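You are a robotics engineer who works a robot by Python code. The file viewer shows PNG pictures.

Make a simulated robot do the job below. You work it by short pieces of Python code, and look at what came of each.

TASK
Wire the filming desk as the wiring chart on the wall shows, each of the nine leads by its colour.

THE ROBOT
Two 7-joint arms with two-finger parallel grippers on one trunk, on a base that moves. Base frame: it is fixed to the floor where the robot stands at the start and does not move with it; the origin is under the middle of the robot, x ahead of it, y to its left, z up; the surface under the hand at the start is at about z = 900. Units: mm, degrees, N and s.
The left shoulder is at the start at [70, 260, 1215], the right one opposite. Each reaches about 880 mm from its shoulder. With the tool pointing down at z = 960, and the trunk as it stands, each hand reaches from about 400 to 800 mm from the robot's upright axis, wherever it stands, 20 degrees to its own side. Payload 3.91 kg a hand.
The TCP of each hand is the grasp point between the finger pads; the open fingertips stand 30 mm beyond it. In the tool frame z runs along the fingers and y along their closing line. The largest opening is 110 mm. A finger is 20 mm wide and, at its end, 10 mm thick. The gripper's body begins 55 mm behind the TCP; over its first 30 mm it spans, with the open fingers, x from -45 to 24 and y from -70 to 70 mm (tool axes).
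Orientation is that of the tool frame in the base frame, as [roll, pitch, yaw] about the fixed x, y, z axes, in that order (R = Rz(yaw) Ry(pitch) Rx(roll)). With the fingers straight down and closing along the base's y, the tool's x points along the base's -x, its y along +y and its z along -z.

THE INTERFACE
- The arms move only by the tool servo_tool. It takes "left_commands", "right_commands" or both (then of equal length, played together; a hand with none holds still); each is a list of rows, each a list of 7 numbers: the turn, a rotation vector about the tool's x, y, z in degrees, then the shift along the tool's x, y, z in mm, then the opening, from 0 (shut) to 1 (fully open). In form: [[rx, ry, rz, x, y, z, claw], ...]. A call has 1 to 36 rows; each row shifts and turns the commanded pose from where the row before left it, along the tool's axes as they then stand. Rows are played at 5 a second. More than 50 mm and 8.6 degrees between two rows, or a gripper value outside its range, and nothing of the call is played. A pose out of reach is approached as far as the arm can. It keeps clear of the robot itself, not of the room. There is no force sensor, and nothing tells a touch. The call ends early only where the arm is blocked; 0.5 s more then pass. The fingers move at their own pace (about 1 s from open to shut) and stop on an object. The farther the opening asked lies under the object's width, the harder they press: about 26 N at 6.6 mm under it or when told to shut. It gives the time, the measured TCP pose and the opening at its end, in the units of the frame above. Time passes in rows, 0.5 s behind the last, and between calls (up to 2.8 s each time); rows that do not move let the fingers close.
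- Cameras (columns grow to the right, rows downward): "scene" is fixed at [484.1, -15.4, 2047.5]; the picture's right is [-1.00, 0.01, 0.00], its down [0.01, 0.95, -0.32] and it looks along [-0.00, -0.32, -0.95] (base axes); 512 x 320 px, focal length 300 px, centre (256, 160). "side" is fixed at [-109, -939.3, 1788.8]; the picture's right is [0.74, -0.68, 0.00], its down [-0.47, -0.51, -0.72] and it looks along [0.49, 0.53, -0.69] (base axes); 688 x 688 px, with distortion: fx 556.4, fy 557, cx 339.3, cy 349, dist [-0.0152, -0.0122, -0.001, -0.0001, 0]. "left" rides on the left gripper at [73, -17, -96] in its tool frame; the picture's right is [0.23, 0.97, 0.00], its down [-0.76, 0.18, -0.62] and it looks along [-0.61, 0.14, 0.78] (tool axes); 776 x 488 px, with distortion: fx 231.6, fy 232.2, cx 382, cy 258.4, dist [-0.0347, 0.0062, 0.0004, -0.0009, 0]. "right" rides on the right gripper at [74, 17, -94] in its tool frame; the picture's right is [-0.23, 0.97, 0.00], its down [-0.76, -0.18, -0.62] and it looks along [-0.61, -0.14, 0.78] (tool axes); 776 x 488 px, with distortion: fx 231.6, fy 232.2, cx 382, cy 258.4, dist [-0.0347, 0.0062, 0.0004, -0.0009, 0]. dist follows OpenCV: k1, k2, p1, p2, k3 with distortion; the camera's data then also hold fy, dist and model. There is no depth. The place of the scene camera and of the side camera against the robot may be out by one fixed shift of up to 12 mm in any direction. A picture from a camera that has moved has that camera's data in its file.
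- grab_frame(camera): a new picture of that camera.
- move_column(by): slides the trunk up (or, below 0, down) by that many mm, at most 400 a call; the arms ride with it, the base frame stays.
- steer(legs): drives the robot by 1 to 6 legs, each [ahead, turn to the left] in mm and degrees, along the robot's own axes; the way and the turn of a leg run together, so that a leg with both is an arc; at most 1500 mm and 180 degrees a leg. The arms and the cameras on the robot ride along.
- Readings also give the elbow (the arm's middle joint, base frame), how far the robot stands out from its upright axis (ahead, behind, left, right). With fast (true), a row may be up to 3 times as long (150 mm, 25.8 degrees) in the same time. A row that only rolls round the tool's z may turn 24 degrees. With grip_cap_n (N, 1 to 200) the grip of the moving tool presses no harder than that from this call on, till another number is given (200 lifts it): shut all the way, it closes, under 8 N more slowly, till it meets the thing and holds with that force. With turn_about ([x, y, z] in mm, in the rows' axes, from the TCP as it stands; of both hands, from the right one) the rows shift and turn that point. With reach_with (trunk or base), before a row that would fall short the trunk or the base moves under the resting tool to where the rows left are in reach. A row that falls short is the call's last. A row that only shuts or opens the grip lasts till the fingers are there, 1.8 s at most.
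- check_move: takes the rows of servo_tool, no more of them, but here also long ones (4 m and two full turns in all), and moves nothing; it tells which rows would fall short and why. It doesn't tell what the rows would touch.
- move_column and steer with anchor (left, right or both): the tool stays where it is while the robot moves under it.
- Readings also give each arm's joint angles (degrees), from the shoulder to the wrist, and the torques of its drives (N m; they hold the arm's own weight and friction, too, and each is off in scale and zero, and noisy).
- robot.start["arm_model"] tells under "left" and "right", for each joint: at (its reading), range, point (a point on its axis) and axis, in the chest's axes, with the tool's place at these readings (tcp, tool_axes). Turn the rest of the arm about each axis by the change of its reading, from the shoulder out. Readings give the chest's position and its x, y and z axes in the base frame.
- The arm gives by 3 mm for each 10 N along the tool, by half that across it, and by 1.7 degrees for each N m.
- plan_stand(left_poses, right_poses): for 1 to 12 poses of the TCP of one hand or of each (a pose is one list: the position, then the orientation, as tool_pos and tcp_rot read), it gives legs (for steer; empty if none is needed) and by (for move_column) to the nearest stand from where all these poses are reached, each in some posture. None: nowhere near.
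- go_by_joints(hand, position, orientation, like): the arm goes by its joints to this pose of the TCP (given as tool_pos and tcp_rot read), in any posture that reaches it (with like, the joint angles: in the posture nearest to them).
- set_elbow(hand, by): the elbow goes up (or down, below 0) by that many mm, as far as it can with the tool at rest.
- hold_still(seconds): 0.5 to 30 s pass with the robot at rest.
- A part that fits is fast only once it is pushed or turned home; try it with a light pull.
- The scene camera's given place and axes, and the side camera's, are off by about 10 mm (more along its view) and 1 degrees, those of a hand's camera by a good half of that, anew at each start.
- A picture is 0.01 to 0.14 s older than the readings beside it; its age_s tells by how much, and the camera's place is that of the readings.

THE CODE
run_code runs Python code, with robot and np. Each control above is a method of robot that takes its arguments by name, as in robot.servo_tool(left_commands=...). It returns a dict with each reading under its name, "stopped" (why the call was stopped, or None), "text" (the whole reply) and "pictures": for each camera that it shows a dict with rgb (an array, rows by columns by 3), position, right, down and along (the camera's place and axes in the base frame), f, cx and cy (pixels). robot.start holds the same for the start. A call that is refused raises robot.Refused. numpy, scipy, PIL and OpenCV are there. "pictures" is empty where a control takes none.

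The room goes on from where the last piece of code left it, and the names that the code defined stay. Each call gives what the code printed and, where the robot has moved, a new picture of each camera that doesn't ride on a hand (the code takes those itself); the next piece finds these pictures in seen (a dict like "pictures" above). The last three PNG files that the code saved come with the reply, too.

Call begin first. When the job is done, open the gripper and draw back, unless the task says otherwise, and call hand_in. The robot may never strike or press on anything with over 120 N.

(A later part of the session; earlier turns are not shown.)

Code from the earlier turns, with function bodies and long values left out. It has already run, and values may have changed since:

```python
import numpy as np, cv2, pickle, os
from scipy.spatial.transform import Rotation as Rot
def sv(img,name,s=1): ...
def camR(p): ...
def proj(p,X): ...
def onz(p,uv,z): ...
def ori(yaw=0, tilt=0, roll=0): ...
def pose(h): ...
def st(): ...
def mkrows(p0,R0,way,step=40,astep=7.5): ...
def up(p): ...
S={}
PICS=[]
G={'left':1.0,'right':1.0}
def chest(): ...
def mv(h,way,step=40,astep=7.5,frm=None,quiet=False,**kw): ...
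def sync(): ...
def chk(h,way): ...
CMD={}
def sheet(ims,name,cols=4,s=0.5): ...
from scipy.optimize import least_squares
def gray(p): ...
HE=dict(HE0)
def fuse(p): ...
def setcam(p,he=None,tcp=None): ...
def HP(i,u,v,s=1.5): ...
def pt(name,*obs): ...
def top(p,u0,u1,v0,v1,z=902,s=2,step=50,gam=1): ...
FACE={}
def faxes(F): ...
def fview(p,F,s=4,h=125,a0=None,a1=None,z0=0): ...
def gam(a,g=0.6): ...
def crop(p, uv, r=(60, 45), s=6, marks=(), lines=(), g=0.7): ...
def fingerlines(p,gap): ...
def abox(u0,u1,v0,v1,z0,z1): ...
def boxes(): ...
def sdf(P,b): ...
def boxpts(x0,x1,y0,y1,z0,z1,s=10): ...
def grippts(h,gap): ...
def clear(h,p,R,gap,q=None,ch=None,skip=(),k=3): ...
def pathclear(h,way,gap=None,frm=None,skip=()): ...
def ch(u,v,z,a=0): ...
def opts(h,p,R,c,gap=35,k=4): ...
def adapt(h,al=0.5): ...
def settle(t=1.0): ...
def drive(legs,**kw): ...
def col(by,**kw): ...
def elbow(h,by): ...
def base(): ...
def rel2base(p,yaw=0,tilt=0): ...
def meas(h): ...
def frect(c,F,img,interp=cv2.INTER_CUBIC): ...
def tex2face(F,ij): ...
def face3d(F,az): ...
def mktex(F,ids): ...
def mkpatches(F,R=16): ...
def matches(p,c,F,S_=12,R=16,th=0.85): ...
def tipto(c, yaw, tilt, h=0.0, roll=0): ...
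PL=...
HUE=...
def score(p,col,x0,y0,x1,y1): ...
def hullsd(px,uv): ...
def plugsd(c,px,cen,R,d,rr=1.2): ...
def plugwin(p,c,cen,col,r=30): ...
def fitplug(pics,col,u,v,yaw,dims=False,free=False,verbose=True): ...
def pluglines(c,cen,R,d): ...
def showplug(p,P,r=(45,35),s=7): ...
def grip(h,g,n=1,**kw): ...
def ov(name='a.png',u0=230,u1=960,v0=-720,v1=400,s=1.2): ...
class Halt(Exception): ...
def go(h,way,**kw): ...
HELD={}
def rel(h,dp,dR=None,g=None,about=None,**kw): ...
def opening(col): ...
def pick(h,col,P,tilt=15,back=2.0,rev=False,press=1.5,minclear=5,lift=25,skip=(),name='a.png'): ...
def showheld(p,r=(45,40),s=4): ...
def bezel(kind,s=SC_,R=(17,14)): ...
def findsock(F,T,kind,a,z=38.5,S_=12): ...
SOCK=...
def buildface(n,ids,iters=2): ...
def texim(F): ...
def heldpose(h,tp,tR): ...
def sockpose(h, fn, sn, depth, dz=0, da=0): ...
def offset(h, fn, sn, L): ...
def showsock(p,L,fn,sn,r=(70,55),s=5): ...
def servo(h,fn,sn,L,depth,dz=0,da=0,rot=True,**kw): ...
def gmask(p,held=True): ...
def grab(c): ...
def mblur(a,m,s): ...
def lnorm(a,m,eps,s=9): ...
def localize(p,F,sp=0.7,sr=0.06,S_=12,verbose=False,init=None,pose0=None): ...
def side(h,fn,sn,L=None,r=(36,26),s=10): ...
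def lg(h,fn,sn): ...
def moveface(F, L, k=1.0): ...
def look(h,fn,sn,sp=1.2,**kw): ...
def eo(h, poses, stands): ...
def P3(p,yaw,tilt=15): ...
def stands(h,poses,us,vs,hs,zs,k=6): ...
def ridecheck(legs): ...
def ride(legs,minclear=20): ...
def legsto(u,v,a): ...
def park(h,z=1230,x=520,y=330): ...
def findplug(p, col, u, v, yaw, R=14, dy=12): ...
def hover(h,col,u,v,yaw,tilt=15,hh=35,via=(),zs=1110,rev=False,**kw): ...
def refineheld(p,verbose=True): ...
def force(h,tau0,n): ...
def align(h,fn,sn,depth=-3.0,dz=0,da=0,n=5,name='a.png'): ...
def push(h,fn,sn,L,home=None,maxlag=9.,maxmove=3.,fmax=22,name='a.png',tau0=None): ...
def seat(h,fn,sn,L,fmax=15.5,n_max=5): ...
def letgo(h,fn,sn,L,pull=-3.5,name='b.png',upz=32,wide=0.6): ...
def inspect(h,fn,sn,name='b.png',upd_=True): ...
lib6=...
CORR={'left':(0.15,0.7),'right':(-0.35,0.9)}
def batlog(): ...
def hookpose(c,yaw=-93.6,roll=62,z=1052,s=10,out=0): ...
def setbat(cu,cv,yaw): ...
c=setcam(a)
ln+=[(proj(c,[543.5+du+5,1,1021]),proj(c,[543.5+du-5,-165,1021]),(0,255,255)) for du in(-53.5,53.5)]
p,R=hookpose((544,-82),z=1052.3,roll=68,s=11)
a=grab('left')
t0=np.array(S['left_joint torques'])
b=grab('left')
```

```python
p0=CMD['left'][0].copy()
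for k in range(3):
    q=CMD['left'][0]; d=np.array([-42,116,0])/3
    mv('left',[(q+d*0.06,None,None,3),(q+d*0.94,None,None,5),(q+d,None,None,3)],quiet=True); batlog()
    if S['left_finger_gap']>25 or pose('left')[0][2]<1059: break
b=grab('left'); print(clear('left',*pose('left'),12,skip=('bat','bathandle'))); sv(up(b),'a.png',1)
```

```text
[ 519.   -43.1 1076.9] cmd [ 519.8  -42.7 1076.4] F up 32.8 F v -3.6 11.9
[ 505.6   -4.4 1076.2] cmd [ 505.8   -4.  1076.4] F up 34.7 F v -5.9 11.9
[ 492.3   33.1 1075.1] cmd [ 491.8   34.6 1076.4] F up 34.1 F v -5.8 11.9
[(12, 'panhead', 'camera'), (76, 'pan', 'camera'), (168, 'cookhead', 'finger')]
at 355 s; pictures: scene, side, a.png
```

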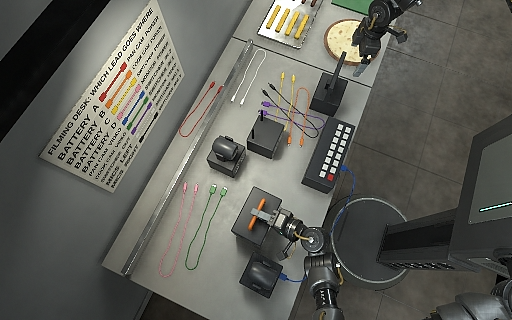

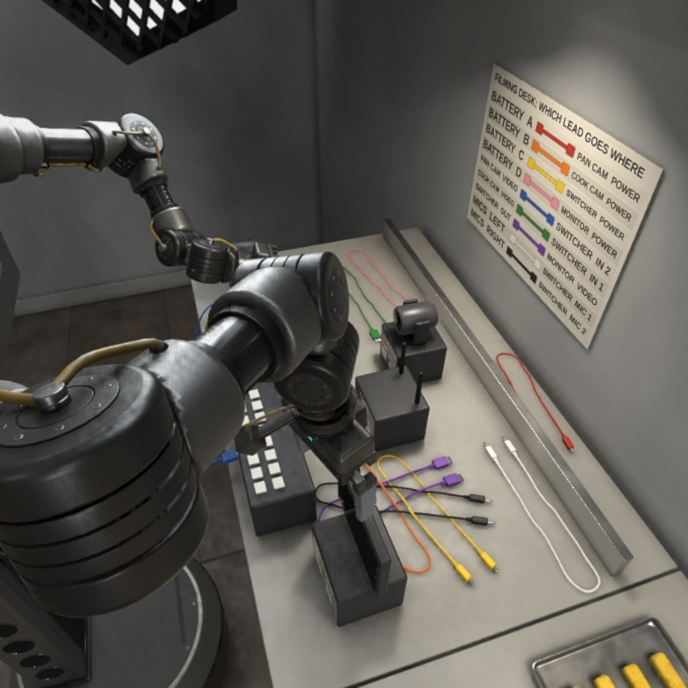

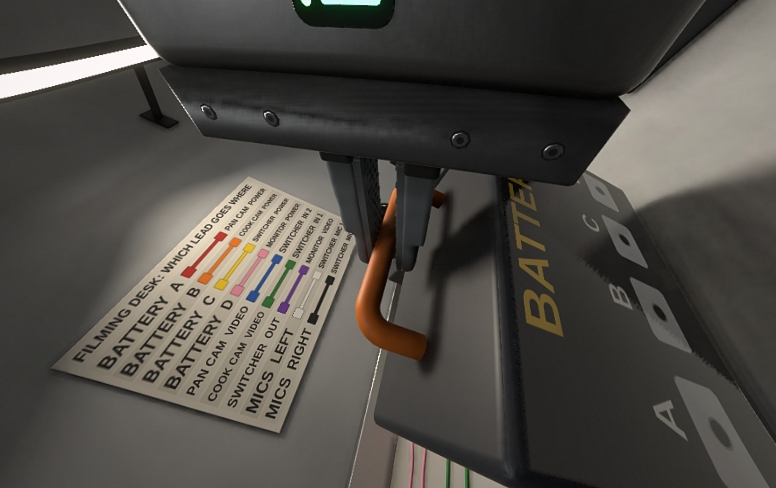

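```python
def setdown():
    for k in range(16):
        rel('left',[0,0,-3],step=1.5); batlog()
        if force('left',t0,np.array([0,0,1.]))<9 or pose('left')[0][2]<1053: break
setdown(); settle(1.5); batlog()
```

```text
[ 491.1   33.9 1072.4] cmd [ 491.8   34.6 1073.4] F up 35.0 F v -4.9 11.9
[ 491.3   33.9 1070. ] cmd [ 491.8   34.6 1070.4] F up 33.8 F v -5.3 11.9
[ 492.5   33.3 1065.1] cmd [ 491.8   34.6 1067.4] F up 34.2 F v -4.9 11.9
[ 491.4   33.7 1062.4] cmd [ 491.8   34.6 1064.4] F up 34.4 F v -4.9 11.9
[ 490.2   31.7 1060.7] cmd [ 491.8   34.6 1061.4] F up 34.8 F v -4.9 11.9
[ 491.4   31.7 1059. ] cmd [ 491.8   34.6 1058.4] F up 33.2 F v -4.9 11.9
[ 490.6   31.1 1057.6] cmd [ 491.8   34.6 1055.4] F up 29.3 F v -3.6 11.9
[ 490.6   30.7 1056.9] cmd [ 491.8   34.6 1052.4] F up 24.8 F v -3.1 11.9
[ 488.6   31.3 1057.1] cmd [ 491.8   34.6 1049.4] F up 20.3 F v -3.6 11.9
[ 488.5   31.4 1057. ] cmd [ 491.8   34.6 1046.4] F up 12.5 F v -4.8 11.9
[ 488.4   31.3 1056.9] cmd [ 491.8   34.6 1043.4] F up 6.6 F v -3.8 11.9
[ 488.4   31.3 1056.8] cmd [ 491.8   34.6 1043.4] F up 5.6 F v -3.2 11.9
at 364 s; pictures: scene, side
```

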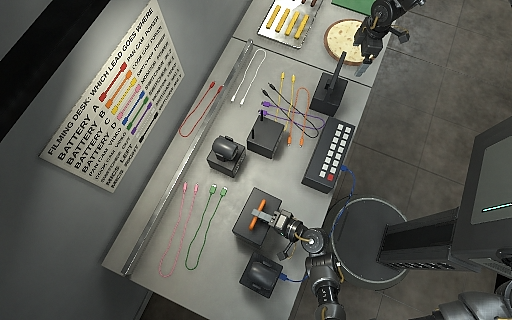

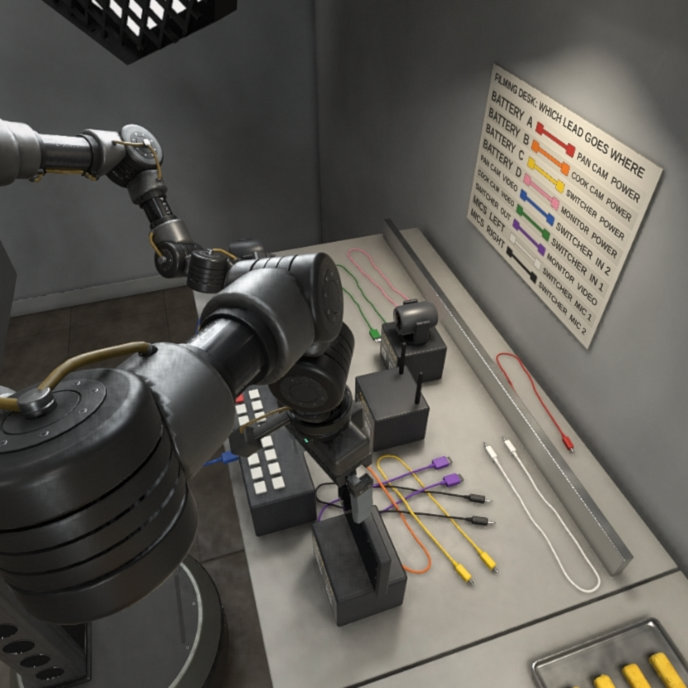

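```python
def unhook():
    rel('left',[0,0,5],g=0.2,step=5); batlog()
    for k in range(3):
        dz=1056.5-pose('left')[0][2]; dc=1056.5-CMD['left'][0][2]
        if abs(dc)<1: break
        rel('left',[0,0,np.clip(dc,-5,5)],step=5); batlog()
        if pose('left')[0][2]>1060: break
    rel('left',-CMD['left'][1][:,2]*40+[0,-6,0],step=8); batlog()
unhook(); setbat(500,31,-3.6)
go('left',[([440,-40,1130],ori(-93.6,0,45)),([520,-70,1140],ori(-40,10),1.0)],minclear=5)
a=grab('left'); sv(up(a),'a.png',1.5)
```

```text
[ 490.6   31.2 1053.4] cmd [ 491.8   34.6 1048.4] F up 0.6 F v -2.7 21.2
[ 490.3   34.  1052.5] cmd [ 491.8   34.6 1053.4] F up 0.8 F v -3.3 21.2
[ 492.2   32.1 1054.6] cmd [ 491.8   34.6 1056.5] F up 2.5 F v -2.8 21.7
[ 454.6   31.  1068.8] cmd [ 454.8   31.  1071.5] F up 3.3 F v -2.9 21.7
left at [ 517.6  -71.5 1139. ] err [-2.4 -1.5 -1. ] [-0.4  0.2  0. ] gap 109.8
at 373 s; pictures: scene, side, a.png
```

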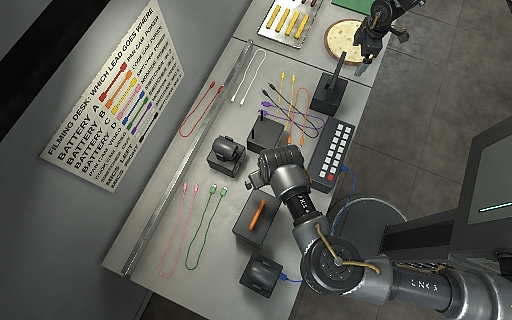

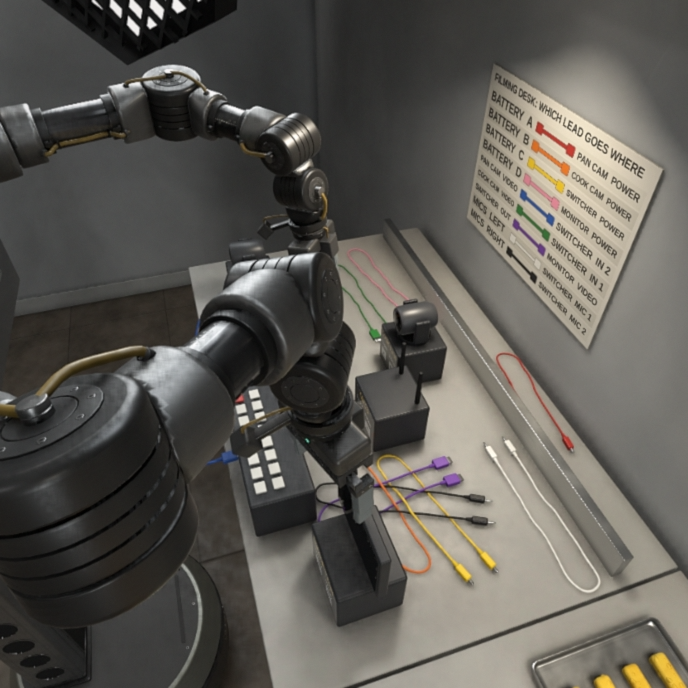

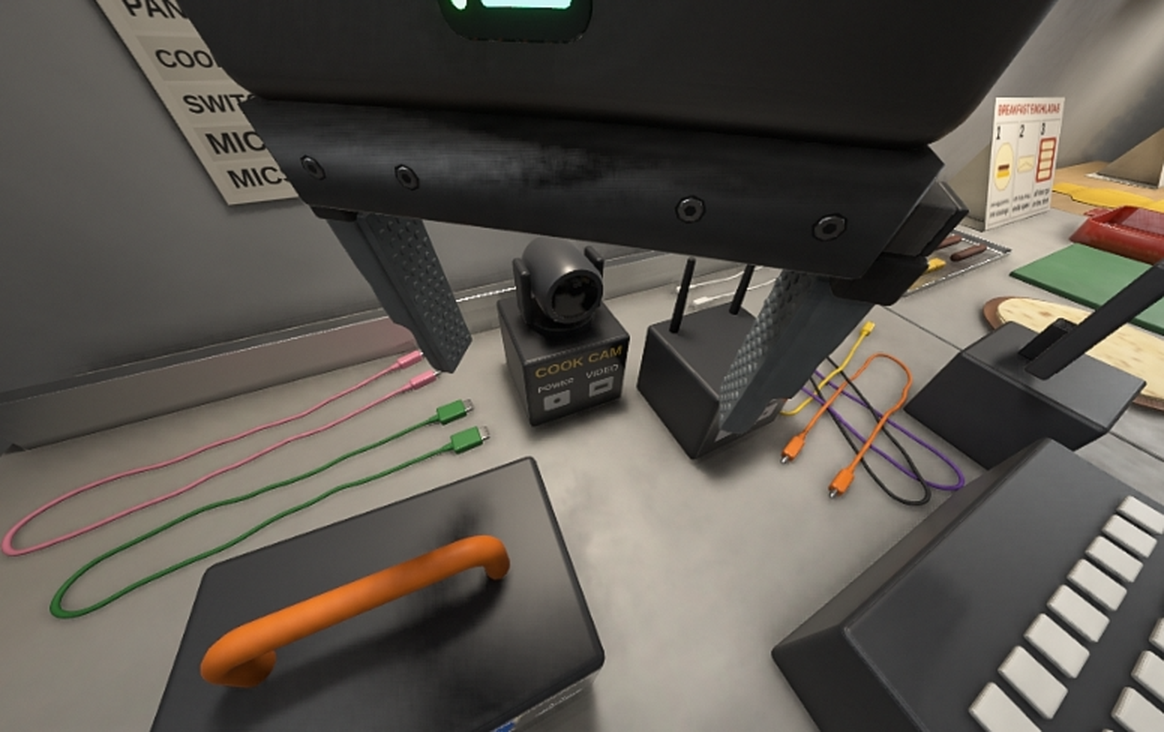

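```python
def posefit(n,ids,verbose=True):
    F=FACE[n]
    for it in range(3):
        obs=[]
        for i in ids:
            p=PICS[i]; c=setcam(p); a=np.sqrt(frect(c,F,gray(p).astype(np.float32)).clip(0)); m=frect(c,F,gmask(p),cv2.INTER_NEAREST)
            for nm,kind,aa in SOCK[n]:
                az,q=findsock(F,a,kind,aa,S_=30 if it==0 else 12); i0=int((az[0]-F['rng'][0])*3); j0=int((F['rng'][3]-az[1])*3)
                if q>0.86 and m[max(j0-36,0):j0+36,max(i0-45,0):i0+45].min()>0: obs.append((i,aa,proj(c,face3d(F,az))))
        ii=sorted(set(o[0] for o in obs))
        for i in ii: PICS[i].pop('ref',None)
        def cam(x,i):
            k=ii.index(i); tp,tR=fuse(PICS[i]); d=x[3+6*k:9+6*k]; return setcam(PICS[i],HE[PICS[i]['cam']],(tp+d[:3],Rot.from_rotvec(np.radians(d[3:])).as_matrix()@tR))
        def res(x):
            Fx=dict(c=np.array([x[0],x[1],900.]),yaw=x[2]); C={i:cam(x,i) for i in ii}
            return np.r_[np.concatenate([(proj(C[i],face3d(Fx,[aa,38.5]))-uv)/0.1 for i,aa,uv in obs]),x[3:]/np.tile([.8]*3+[.06]*3,len(ii))]
        r=least_squares(res,np.r_[F['c'][:2],F['yaw'],np.zeros(6*len(ii))],loss='soft_l1',f_scale=2); x=r.x
        F['c']=np.array([x[0],x[1],900.]); F['yaw']=x[2]
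        for i in ii: c=cam(x,i); PICS[i]['ref']=(c['position'],camR(c).T)
    print(n,np.round(x[:3],2),'sd',np.round(np.sqrt(np.diag(np.linalg.inv(r.jac.T@r.jac)))[:3],2),len(obs),'obs',ii,'rms px',round(np.sqrt(np.mean(r.fun[:2*len(obs)]**2))*.1,2))
    return ii
FACE['cook']['rng']=(-52,52,12,97)
drive([[170,0]],anchor='left')
w=[([560,-110,1060],ori(-20,10)),([575,-120,1020],ori(-12,20)),([585,-125,1010],ori(-12,35)),([590,-110,1000],ori(-12,10))]
CK=[]
for x in w:
    go('left',x,minclear=8); CK.append(grab('left')['id'])
st()
sheet([gam(fview(i,FACE['cook'],3,110,-65,65)) for i in CK],'a.png',4,1)
```

```text
base [  45. -220.] -0.1 None
left at [ 559.9 -111.7 1061.5] err [-0.1 -1.7  1.5] [ 0.2  0.2 -0.4] gap 109.8
left at [ 575.  -120.  1019.6] err [ 0.   0.  -0.4] [ 0.2 -0.   0.2] gap 109.8
left at [ 584.5 -126.1 1008.9] err [-0.5 -1.1 -1.1] [-0.2 -0.1 -0. ] gap 109.8
left at [ 590.6 -109.7 1000.2] err [0.6 0.3 0.2] [ 0.   0.1 -0.1] gap 109.8
left [ 590.6 -109.7 1000.2] ytr [-12.1   9.9   0. ] gap 109.8 q [79.1, 14.8, -106.9, 85.7, -64.2, -17.4, 147.6] elb [ 479.  105. 1349.]
right [ 561.  -551.3 1230.6] ytr [19.8  4.7  0. ] gap 109.6 q [116.1, 44.5, -118.0, 108.3, -72.0, 11.4, 131.9] elb [ 377. -725. 1542.]
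base [  45. -220.] -0.1 chest z 1427.7 t 382.7 None
at 383 s; pictures: scene, side, a.png
```

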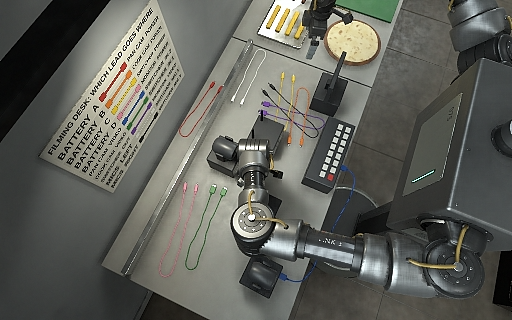

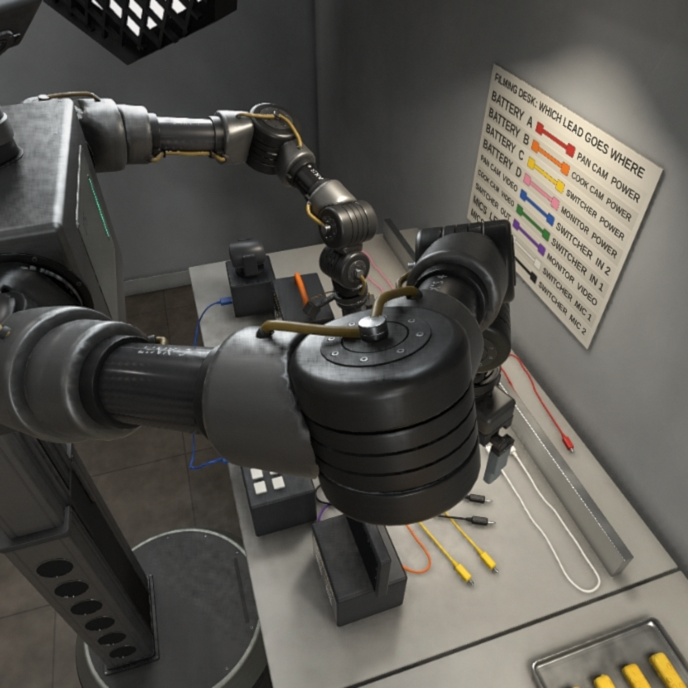

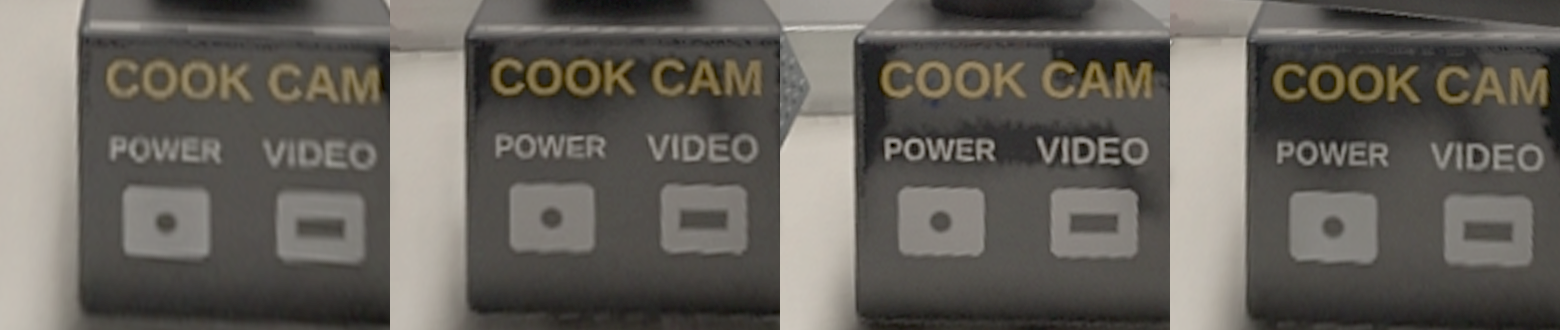

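```python
FACE['cook']['c']=np.array([651,-136,900.]); posefit('cook',CK); buildface('cook',CK)
a=PICS[CK[0]-1]
G1=findplug(a,'green',704,10,-85); G2=findplug(a,'green',663,5,-88)
sv(top(a,420,640,-90,150,1021,2.5,20),'a.png')
print('in1'); stands('left',[P3([258,-238,965],0),P3([225,-238,990],0),P3([230,-170,990],-90)],[-350,-300,-250],[-450,-400,-350,-300],[-15,0,15],[1426],8)
print('G'); stands('left',[P3(tipto((665,5),-88,15)[0],-88),P3(tipto((705,10),-85,15)[0],-85),P3([620,-161,965],0)],[45,90,130],[-220,-280],[0,25],[1376,1426],10)
```

```text
cook [ 647.55 -136.24   -2.29] sd [0.51 0.44 0.15] 8 obs [173, 174, 175, 176] rms px 0.07
cook POWER [-24.99  38.54] 0.99 [ 648.6 -111.3  938.5]
cook VIDEO [25.03 38.59] 0.98 [ 646.6 -161.2  938.6]
71 patches
green plug [706.92  -8.9  -82.98] rms 0.26 n 354
green plug [664.9  -17.37 -85.46] rms 0.27 n 343
in1
(-350, -450, 0, 1426) [26. 23. 31.] [  76   27 -103   87  -61  -24  146]
(-350, -450, 15, 1426) [23. 24. 28.] [  73    0 -102   48  -57  -13  122]
(-300, -450, 15, 1426) [25. 22. 29.] [  76   10 -104   81  -62  -23  143]
(-350, -400, 0, 1426) [24. 20. 31.] [  75   21 -102   84  -64  -25  150]
(-250, -450, 15, 1426) [23. 20. 30.] [  76   14 -106   94  -64  -28  151]
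(-300, -400, 15, 1426) [23. 19. 29.] [  75    4 -103   78  -65  -24  146]
(-350, -450, -15, 1426) [26. 18. 33.] [  73   49 -102  103  -61  -30  154]
(-350, -350, 0, 1426) [22. 18. 31.] [  75   14 -101   80  -66  -26  153]
G
(45, -220, 0, 1426) [33. 22. 17.] [ 70   6 -97  70 -67 -29 149]
(45, -280, 0, 1426) [33. 17. 20.] [  73   14 -130   27  -40   40   40]
(45, -280, 0, 1376) [31. 29. 15.] [  78   15 -102   84  -67  -23  157]
(90, -280, 0, 1426) [34. 34. 15.] [ 70  17 -99  88 -68 -33 157]
(45, -220, 0, 1376) [31. 31. 14.] [  77    7 -100   77  -70  -24  158]
(90, -220, 0, 1426) [34. 34. 13.] [ 68   8 -97  81 -71 -34 159]
(130, -280, 0, 1426) [35. 34.  8.] [ 67  18 -97  96 -73 -38 164]
(90, -280, 0, 1376) [31. 31.  7.] [ 76  17 -99  94 -73 -29 165]
(130, -220, 0, 1426) [34. 34.  5.] [ 65   9 -95  89 -77 -39 167]
(90, -220, 0, 1376) [31. 31.  5.] [ 74   9 -97  87 -77 -30 167]
at 383 s; pictures: a.png
```

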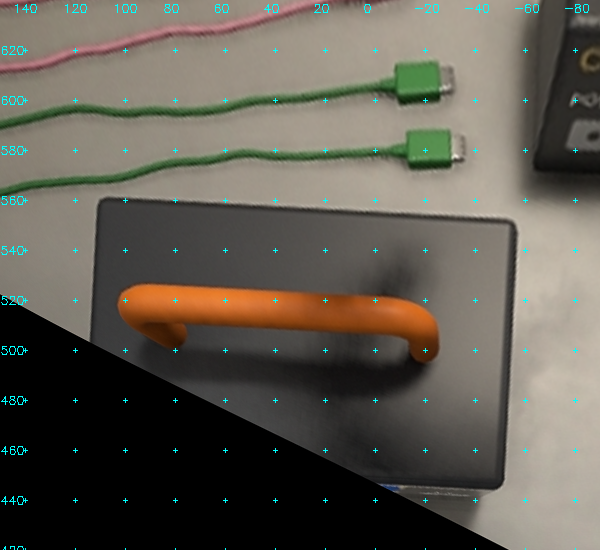

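```python
setbat(502.5,30,-3.3)
def take(h,col,u,v,yaw,tilt=15,**kw):
    pk={k:kw.pop(k) for k in ('back','lift','press') if k in kw}
    P=hover(h,col,u,v,yaw,tilt,**kw); b,c=pick(h,col,P,tilt,rev=kw.get('rev',False),skip=kw.get('skip',()),**pk)
    H=HELD[h]; H['c']=H['c']+ori(0,tilt).T@[0,0,CORR[h][1]]
    if col in HUE: H['c']=refineheld(c)
    H['c'][1]=-CORR[h][0]*H['R'][1,1]*-1 if not kw.get('rev') else 0
    return b,c
print(ori(0,15).T@[0,1,0])
b,c=take('left','green',665,-17,-85.5,via=[([590,-90,1100],ori(-30,10))]); print(HELD['left']['c'])
```

```text
[0. 1. 0.]
left at [665.8  -9.9 967. ] err [1.3 0.4 0.4] [ 0.2 -0.2 -0.1] gap 30.2
green plug [666.09 -18.07 -87.36] rms 0.26 n 763
green plug [666.1  -18.08 -87.3 ] rms 0.27 n 764
green plug [664.76 -18.56 -87.17] rms 0.28 n 779
gap 18.8 TCP z 931.7 expected 931.6 pitch 14.77
in grip: along,left [-1.11  0.39] rms 0.29 390
[-0.77743368  0.15       26.99143291]
at 390 s; pictures: scene, side, a.png
```

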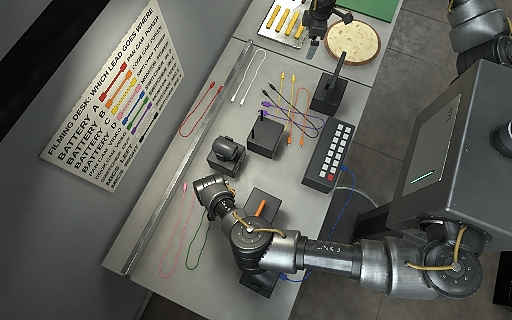

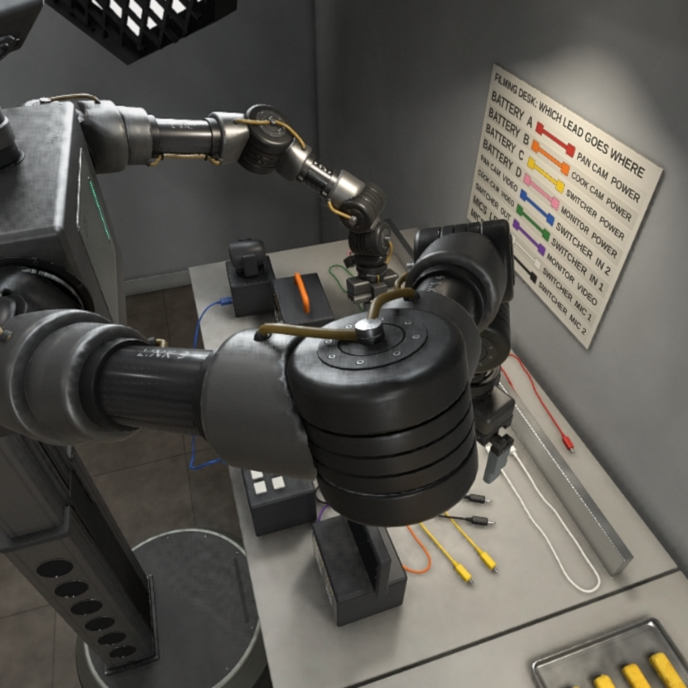

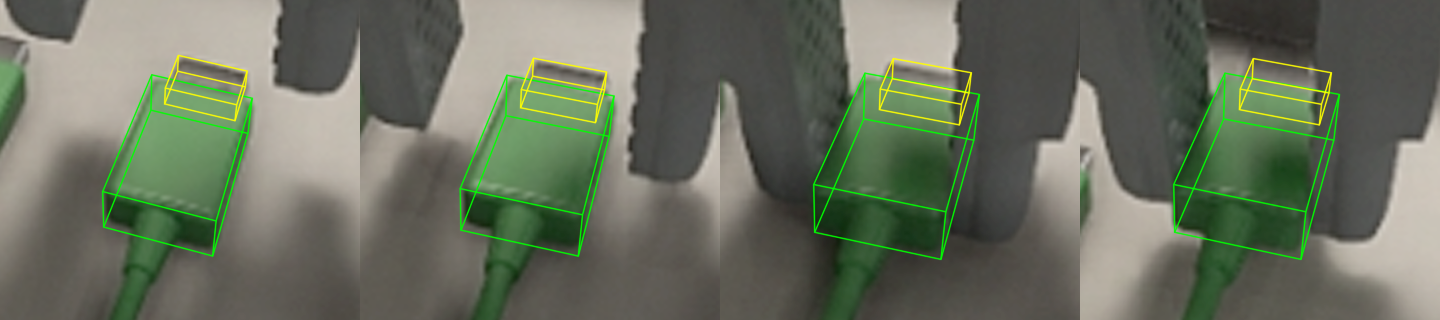

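```python
go('left',[([630,-12,1000],ori(-95,15)),([590,-70,1010],ori(-115,15)),([530,-115,1010],ori(-145,15))],step=20,minclear=8)
ride_=lambda legs,**k: drive(legs,**k)
drive([[0,22],[-130,0]],anchor='left')
go('left',[([430,-120,1010],ori(-165,15))],step=20,minclear=8)
drive([[-110,0]],anchor='left')
go('left',[([330,-110,1010],ori(-165,15))],step=20,minclear=8); st()
a=grab('left'); sv(up(a),'a.png',1); ov('b.png',s=1.0)
```

```text
NOT MOVED, clearance [(20, 'bat', 'body'), (1, 'cookhead', 'body'), (6, 'cookhead', 'body')]
Traceback (most recent call last):
  File "code81", line 2, in <module>
    go('left',[([630,-12,1000],ori(-95,15)),([590,-70,1010],ori(-115,15)),([530,-115,1010],ori(-145,15))],step=20,minclear=8)
    ~~^^^^^^^^^^^^^^^^^^^^^^^^^^^^^^^^^^^^^^^^^^^^^^^^^^^^^^^^^^^^^^^^^^^^^^^^^^^^^^^^^^^^^^^^^^^^^^^^^^^^^^^^^^^^^^^^^^^^^^^
  File "code49", line 5, in go
    if not _go(h,way,**kw): raise Halt('move not made or stopped')
                            ^^^^^^^^^^^^^^^^^^^^^^^^^^^^^^^^^^^^^^
Halt: move not made or stopped
at 390 s; pictures: none, as the robot has not moved
```

```python
def lowpath(h,way,cl=15,gap=None):
    p,R=CMD[h]; gap=S[h+'_finger_gap'] if gap is None else gap; W=[]; P,r,nm=grippts(h,gap); BX=list(boxes().values())
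    for w in way:
        p1=np.array(w[0],float); R1=w[1]; rv=Rot.from_matrix(R.T@R1).as_rotvec(); n=int(max(1,np.ceil(np.linalg.norm(p1-p)/22),np.ceil(np.degrees(np.linalg.norm(rv))/7.4)))
        W+=[[p+s*(p1-p),R@Rot.from_rotvec(rv*s).as_matrix()] for s in np.linspace(0,1,n+1)[1:]]; p,R=p1,R1
    Z=[]
    for p,R in W:
        Q=P@R.T+p; dz=0
        while dz<300 and min((sdf(Q+[0,0,dz],b)-r).min() for b in BX if np.linalg.norm(np.maximum(np.abs((p-b[0])@b[1])-b[2],0))<330)<cl: dz+=5
        Z.append(p[2]+dz)
    Z=np.array(Z); Z=np.array([max(Z[j]-22*max(0,abs(i-j)-1) for j in range(len(Z))) for i in range(len(Z))])
    print('path z',np.round(Z).astype(int)); return [(np.array([p[0],p[1],z]),R) for (p,R),z in zip(W,Z)]
def chk(h,way):
    p0,R0=CMD[h]
    if len(way)>30: way=way[len(way)%2^1::2] if len(way)<=60 else way[::-4][::-1]
    rows=mkrows(p0,R0,[(w[0],w[1],G[h]) for w in way],1000,170)
    return robot.check_move(**{h+'_commands':rows})['text']
def carry(h,way,cl=15,**kw): return go(h,lowpath(h,way,cl),step=35,astep=8.2,minclear=cl-7,**kw)
carry('left',[([625,-5,1000],ori(-92,15)),([570,-50,1010],ori(-105,15)),([520,-110,1010],ori(-140,15))])
drive([[0,22],[-130,0]],anchor='left')
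carry('left',[([430,-120,1010],ori(-165,15))])
drive([[-110,0]],anchor='left')
carry('left',[([330,-110,1010],ori(-165,15))]); st()
a=grab('left'); sv(up(a),'a.png',1)
```

```text
path z [ 985 1000 1018 1040 1062 1070 1070 1070 1070 1065 1045 1025]
left at [ 521.  -110.  1022.2] err [ 1.  -0.  -2.8] [-0.1  0.2 -0.2] gap 18.9
base [   4. -235.] 22.2 None
path z [1027 1027 1024 1016 1013]
left at [ 431.  -120.5 1013.3] err [ 1.  -0.5  0.3] [ 0.2 -0.   0.2] gap 18.9
base [ -61. -260.] 21.8 None
path z [1013 1013 1012 1011 1011]
left at [ 329.7 -112.6 1009.8] err [-0.3 -2.6 -0.9] [-0.1 -0.  -0.1] gap 18.9
left [ 329.7 -112.6 1009.8] ytr [-165.1   15.     0.1] gap 18.9 q [85.5, -6.7, -117.4, 83.6, -64.5, 13.4, -6.4] elb [ 282.   80. 1376.]
right [ 547.  -370.9 1233.9] ytr [42.3  4.6 -0. ] gap 109.6 q [116.6, 44.7, -116.6, 107.9, -73.6, 12.5, 131.4] elb [ 445. -604. 1536.]
base [ -61. -260.] 21.8 chest z 1421.0 t 406.6 None
at 407 s; pictures: scene, side, a.png
```

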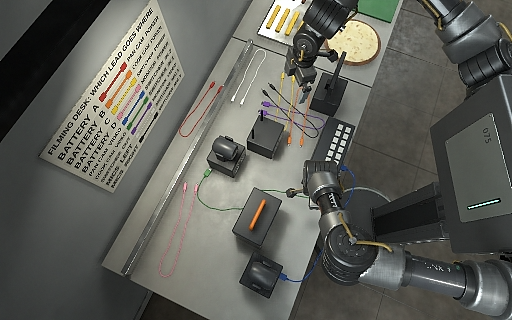

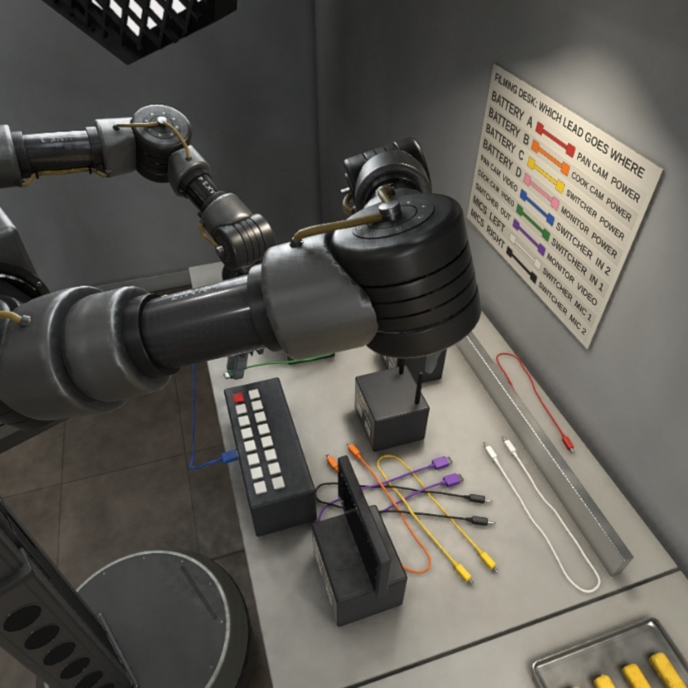

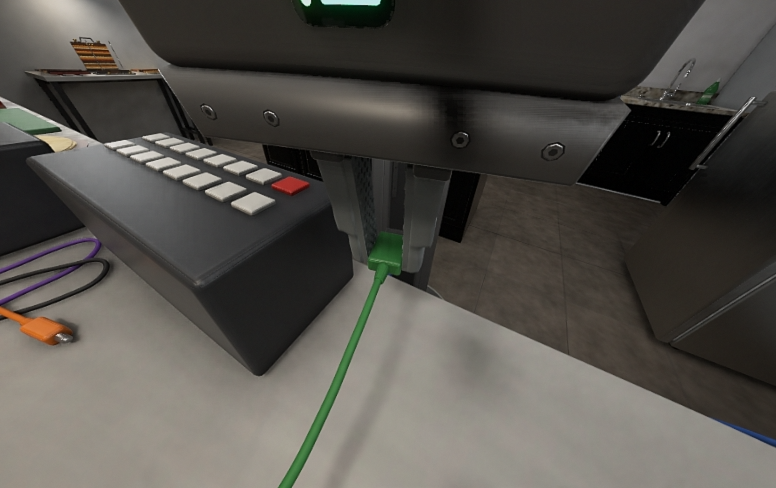

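```python
def laydown(h,c,yaw,lift=70,minclear=5,open_=None):
    H=HELD[h]; p,R=tipto(c,yaw,round(H['tilt']),1.0)
    go(h,[(p+[0,0,25],R),(p,R,None,8)],step=25,al=0,minclear=minclear)
    grip(h,opening(H['col']) if open_ is None else open_); HELD[h]=None; rel(h,[0,0,lift],step=20)
print(clear('left',*tipto((345,-85),-170,15),30))
laydown('left',(345,-85),-170,lift=100); a=grab('left')
go('left',[([480,-60,1150],ori(-100,10),1.0)])
b=base(); drive([[(45-b[0])/np.cos(np.radians(b[2])),0],[0,-b[2]]])
go('left',[([660,-10,1120],ori(-70,0))]); st()
b=grab('left'); sv(top(b,500,860,-200,250,904,2.2,50),'a.png')
```

```text
[(-27, 'bat', 'camera'), (17, 'sw', 'body'), (23, 'bathandle', 'camera')]
NOT MOVED, clearance [(-8, 'bat', 'camera'), (-27, 'bat', 'camera')]
Traceback (most recent call last):
  File "code83", line 7, in <module>
    laydown('left',(345,-85),-170,lift=100); a=grab('left')
    ~~~~~~~^^^^^^^^^^^^^^^^^^^^^^^^^^^^^^^^
  File "code83", line 4, in laydown
    go(h,[(p+[0,0,25],R),(p,R,None,8)],step=25,al=0,minclear=minclear)
    ~~^^^^^^^^^^^^^^^^^^^^^^^^^^^^^^^^^^^^^^^^^^^^^^^^^^^^^^^^^^^^^^^^
  File "code49", line 5, in go
    if not _go(h,way,**kw): raise Halt('move not made or stopped')
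                            ^^^^^^^^^^^^^^^^^^^^^^^^^^^^^^^^^^^^^^
Halt: move not made or stopped
at 407 s; pictures: none, as the robot has not moved
```

```python
res=[]
for u in (300,315,330,345):
    for v in (-110,-95,-80,-60):
        for y in (-180,-165,-150,-135,-120):
            k=clear('left',*tipto((u,v),y,15),30,k=1)[0]; res.append((k[0],u,v,y,k[1:]))
for r in sorted(res,reverse=True)[:8]: print(r)
print([r for r in sorted(res,reverse=True) if r[1]>=315 and r[3]<=-150][:5])
```

```text
(56, 300, -60, -135, ('bat', 'body'))
(55, 300, -60, -120, ('bat', 'body'))
(52, 300, -80, -120, ('sw', 'bump'))
(43, 315, -60, -135, ('bat', 'body'))
(42, 315, -80, -120, ('bat', 'body'))
(40, 315, -60, -120, ('bat', 'body'))
(39, 315, -80, -135, ('sw', 'body'))
(39, 300, -80, -135, ('sw', 'body'))
[(22, 315, -60, -150, ('bat', 'camera')), (21, 315, -80, -150, ('bat', 'camera')), (14, 315, -95, -150, ('sw', 'body')), (7, 330, -60, -150, ('bat', 'camera')), (6, 330, -80, -150, ('bat', 'camera'))]
at 407 s; pictures: none, as the robot has not moved
```

```python
laydown('left',(318,-82),-150,lift=100); a=grab('left'); G2=findplug(a,'green',318,-82,-150)
go('left',[([340,-80,1130],None),([480,-60,1160],ori(-100,10),1.0)])
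b=base(); ride([[(45-b[0])/np.cos(np.radians(b[2])),0],[0,-b[2]]])
go('left',[([640,-10,1150],ori(-70,0))]); st()
b=grab('left'); sv(top(b,500,860,-200,250,904,2.2,50),'a.png')
```

```text
left at [324.  -78.7 933.3] err [-0.2 -0.3  0.7] [ 0.1 -0.  -0.1] gap 18.9
green plug [ 322.26  -86.74 -183.83] rms 0.22 n 682
left at [ 480.6  -60.1 1160. ] err [ 0.6 -0.1  0. ] [-0.1  0.1  0.1] gap 110.0
base [  47. -217.] 0.8 None
left at [ 639.6   -9.1 1151.1] err [-0.4  0.9  1.1] [0.2 0.1 0.2] gap 110.0
left [ 639.6   -9.1 1151.1] ytr [-69.8  -0.2   0. ] gap 110.0 q [100.9, 19.7, -114.8, 81.4, -70.8, 13.1, 81.2] elb [ 473.  152. 1485.]
right [ 570.9 -540.2 1232.1] ytr [20.7  4.6  0.2] gap 109.6 q [115.7, 44.7, -116.7, 107.9, -73.1, 11.7, 131.4] elb [ 391. -720. 1540.]
base [  47. -217.] 0.8 chest z 1427.5 t 420.6 None
at 421 s; pictures: scene, side, a.png
```

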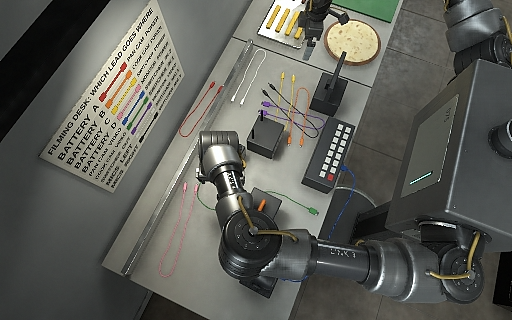

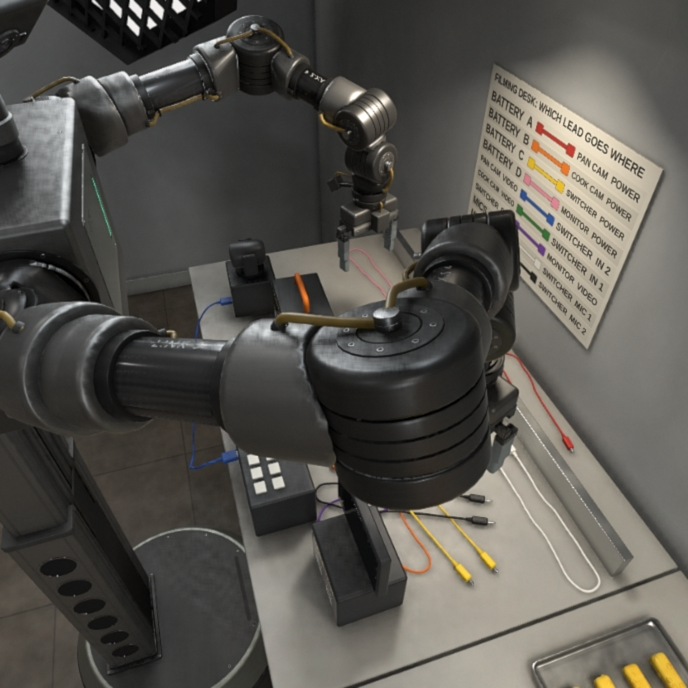

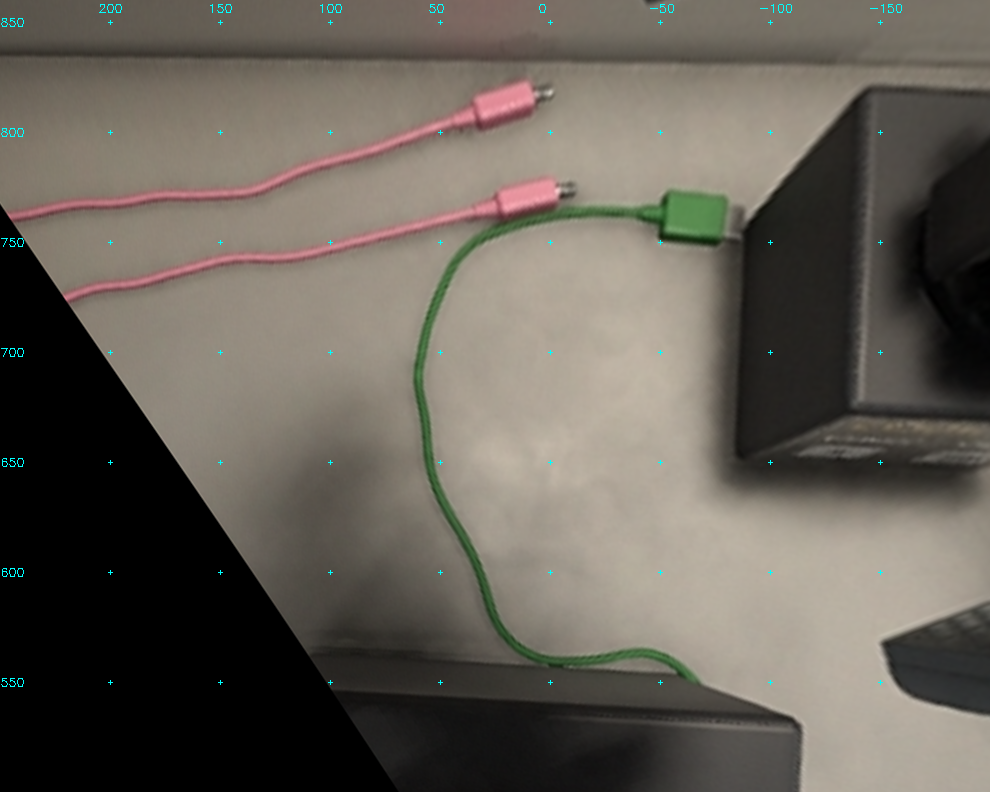

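```python
G1=findplug(b,'green',762,-66,-94)
for t in (15,20,25,30):
    HELD['left']=dict(c=np.array([0,0,27.]),R=ori(0,t).T,d=PL['hdmi'])
    print(t,clear('left',*tipto(G1['c'][:2]+[0,3],G1['yaw'],t),31,k=2),clear('left',*sockpose('left','cook','VIDEO',9),20,k=3))
HELD['left']=None
stands('left',[P3(tipto(G1['c'][:2],-94,25)[0],-94,25),P3([615,-161,965],-2,25)],[45,80,110],[-217],[0],[1426,1376],6)
```

```text
green plug [760.35 -63.61 -95.31] rms 0.28 n 337
15 [(5, 'cook', 'bump'), (17, 'cookhead', 'bump')] [(-2, 'ant', 'body'), (0, 'cookhead', 'bump'), (3, 'cook', 'finger')]
20 [(13, 'cook', 'bump'), (22, 'rail', 'body')] [(-2, 'ant', 'body'), (3, 'cook', 'finger'), (7, 'mic', 'body')]
25 [(18, 'cook', 'finger'), (18, 'rail', 'body')] [(2, 'mic', 'body'), (3, 'cook', 'finger'), (5, 'ant', 'body')]
30 [(14, 'rail', 'body'), (19, 'cook', 'finger')] [(-3, 'mic', 'body'), (4, 'cook', 'finger'), (12, 'ant', 'body')]
(110, -217, 0, 1426) [20. 10.] [ 61  11 -92  91 -74 -52 161]
(80, -217, 0, 1376) [13.  6.] [ 70  10 -94  92 -77 -44 166]
(45, -217, 0, 1376) [-1. 13.] [  67   -2 -146    3   -4   71   74]
(45, -217, 0, 1426) [-1. 20.] [  62   -3 -144    3    1   70   77]
(80, -217, 0, 1426) [-1. 14.] [  66    1 -146   10   -5   60   71]
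(110, -217, 0, 1376) [32. -1.] [ 68  10 -92  97 -83 -48 171]
at 421 s; pictures: none, as the robot has not moved
```

```python
i=CK[0]-1
A1=pt('ant L top',HP(0,581,490),HP(i,693,260),HP(6,472,379)); A2=pt('ant R top',HP(0,641,488),HP(6,540,367),HP(4,977,655))
print(onz(*HP(i,675,330),1000),onz(*HP(i,736,311),1000))
lib6=lib6.replace("'ant':fbox(F['mic'],-38,50,80,100,1000,1078)","'ant':fbox(F['mic'],-35,-24,78,91,1000,1082),'ant2':fbox(F['mic'],35,46,78,91,1000,1082)")
open('lib6.py','w').write(lib6); exec(lib6); print(boxes()['ant'][0],boxes()['ant2'][0])
HELD['left']=dict(c=np.array([0,0,27.]),R=ori(0,20).T,d=PL['hdmi']); print(clear('left',*sockpose('left','cook','VIDEO',9),20,k=4)); HELD['left']=None
```

```text
ant L top [ 633.6 -235.3 1078.3] [[-0.2, -0.2], [-0.1, 0.0], [0.3, 0.1]]
ant R top [ 628.2 -314.5 1083. ] [[0.5, -0.5], [-0.1, 0.1], [-0.9, 0.6]]
[ 633.91375681 -235.75901152 1000.        ] [ 632.70749338 -318.41733247 1000.        ]
[ 628.58967843 -237.37841038 1041.        ] [ 629.10526764 -307.37651155 1041.        ]
[(1, 'ant', 'body'), (3, 'cook', 'finger'), (7, 'mic', 'body'), (8, 'cookhead', 'bump')]
at 421 s; pictures: none, as the robot has not moved
```

```python
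lib6=lib6.replace("'ant':fbox(F['mic'],-35,-24,78,91,1000,1082),'ant2':fbox(F['mic'],35,46,78,91,1000,1082)","'ant':fbox(F['mic'],-36.5,-27.5,85,94,1000,1084),'ant2':fbox(F['mic'],45,54,84,93,1000,1084)")
open('lib6.py','w').write(lib6); exec(lib6)
ride([[65,0]])
b,c=take('left','green',*G1['c'][:2],G1['yaw'],tilt=20,zs=1130,via=[([740,20,1140],ori(-95,20))],minclear=8); st()
```

```text
base [ 117. -212.] 0.7 None
left at [763.4 -54.5 967.7] err [2.2 0.3 1.1] [ 0.1 -0.  -0.2] gap 30.2
green plug [760.43 -63.29 -96.25] rms 0.27 n 765
green plug [760.42 -63.33 -96.22] rms 0.27 n 763
green plug [760.82 -62.58 -95.81] rms 0.32 n 771
gap 18.7 TCP z 932.5 expected 931.6 pitch 19.91
in grip: along,left [3.15 0.06] rms 0.31 338
left [759.5 -47.9 955.2] ytr [-96.   19.9   0. ] gap 18.7 q [75.9, 6.9, -124.1, 35.1, -43.6, 35.4, 37.5] elb [ 543.   70. 1320.]
right [ 635.3 -541.2 1231.2] ytr [20.7  4.6  0.1] gap 109.6 q [115.7, 44.6, -116.7, 107.9, -73.1, 11.7, 131.4] elb [ 454. -718. 1539.]
base [ 117. -212.] 0.7 chest z 1427.2 t 431.9 None
at 432 s; pictures: scene, side, a.png
```

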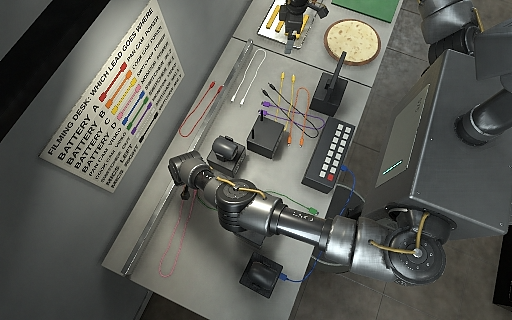

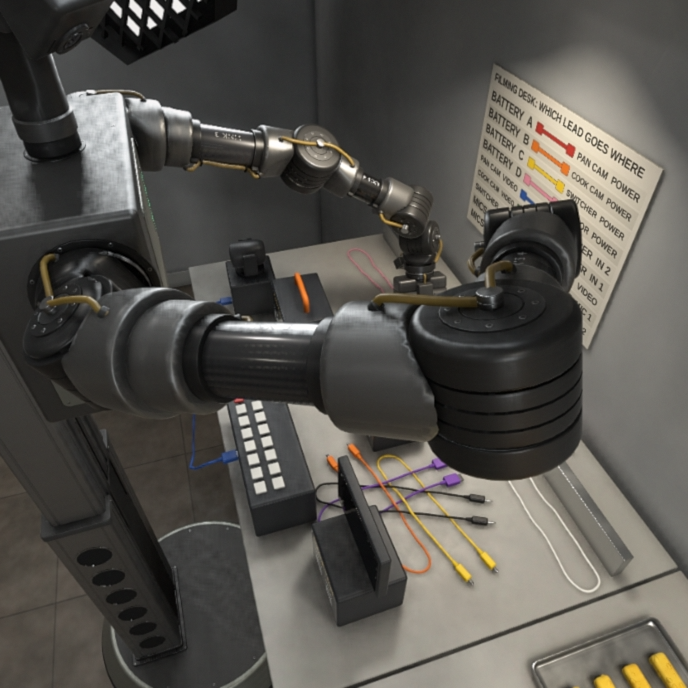

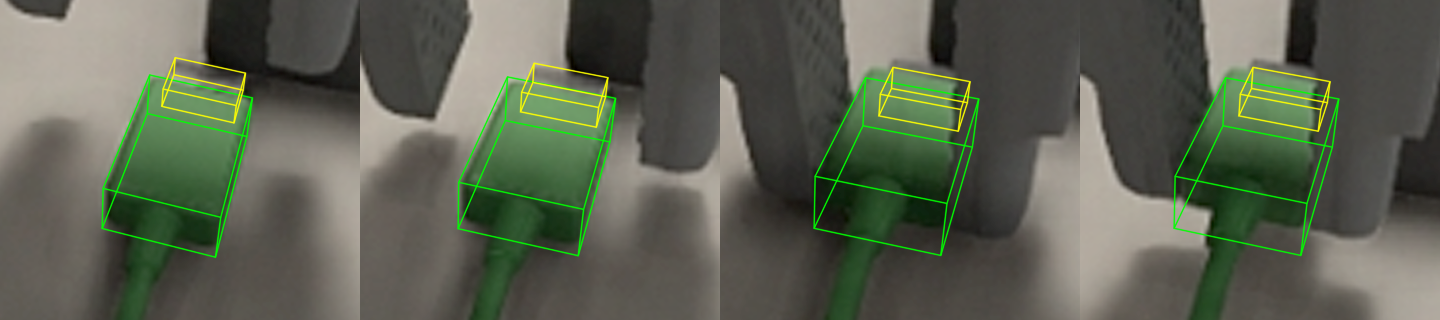

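```python
sv(showheld(c,(40,35),7),'a.png')
carry('left',[([760,-15,975],ori(-95,20)),([690,10,1000],ori(-75,20)),([625,-50,1020],ori(-45,20))],cl=12)
```

```text
path z [ 975  981  988  994 1000 1004 1008 1012 1016 1020 1020]
left at [ 624.8  -49.  1021.9] err [-0.2  1.   1.9] [-0.2  0.1  0.1] gap 19.1
at 435 s; pictures: scene, side, a.png
```

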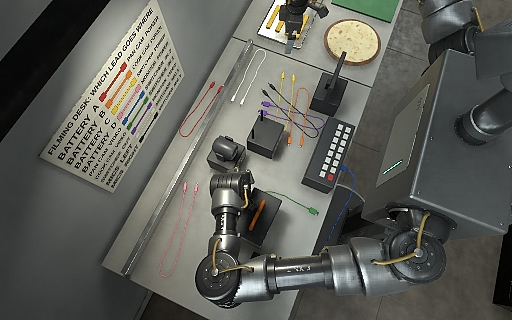

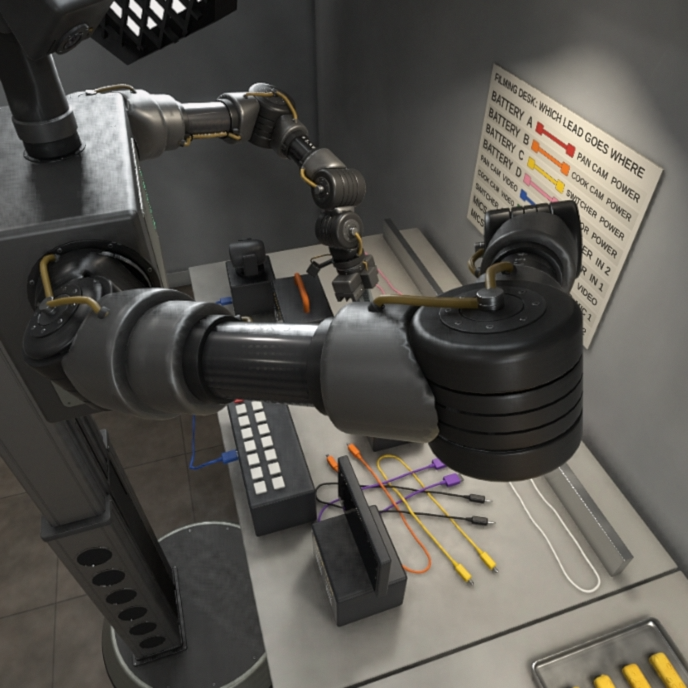

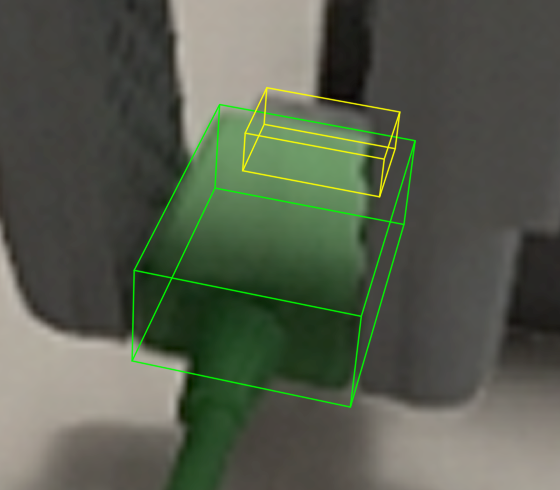

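```python
drive([[-65,0]],anchor='left')
p,R=sockpose('left','cook','VIDEO',-12)
carry('left',[([595,-110,1010],ori(-20,20)),(p+[-8,3,25],R)],cl=10); go('left',(p,R),minclear=3,step=10)
L=align('left','cook','VIDEO'); sv(up(L['pic']),'b.png')
```

```text
base [  51. -217.] 0.9 None
path z [1020 1020 1020 1013 1010 1003  996]
left at [ 589.6 -155.9  997.9] err [0.2 0.5 1.6] [ 0.1  0.  -0.2] gap 18.8
left at [ 596.6 -159.7  966.2] err [-0.9 -0.2  1.7] [ 0.   0.  -0.1] gap 18.8
depth,right,up [-12.44   1.67  -0.12] ypr [ 0.2 -0.1  0. ] n 46 med 0.72 d [ 0.1 -0.9 -1.2 -0.3] sd [0.3  0.08 0.14 0.17]
face [ 647.6 -135.6  900. ] -2.49
depth,right,up [-3.72 -0.54 -0.47] ypr [0.1 0.  0. ] n 53 med 0.53 d [ 0.7  0.  -0.5 -0.1] sd [0.29 0.07 0.12 0.16]
depth,right,up [-2.58 -0.84  0.18] ypr [ 0. -0. -0.] n 54 med 0.55 d [-0.7  0.4 -0.7 -0.4] sd [0.29 0.07 0.12 0.16]
depth,right,up [-2.32 -0.46  0.39] ypr [-0.5 -0.  -0. ] n 60 med 0.68 d [-0.3  0.  -0.4  0. ] sd [0.27 0.07 0.12 0.16]
depth,right,up [-3.32  0.43  0.01] ypr [-0.4  0.  -0. ] n 53 med 0.63 d [ 0.4  0.8  0.  -0. ] sd [0.28 0.07 0.12 0.16]
depth,right,up [-3.66  0.73 -0.04] ypr [-0.4  0.  -0. ] n 61 med 0.66 d [ 0.3  0.7  0.1 -0.1] sd [0.29 0.08 0.12 0.17]
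at 445 s; pictures: scene, side, a.png, b.png
```

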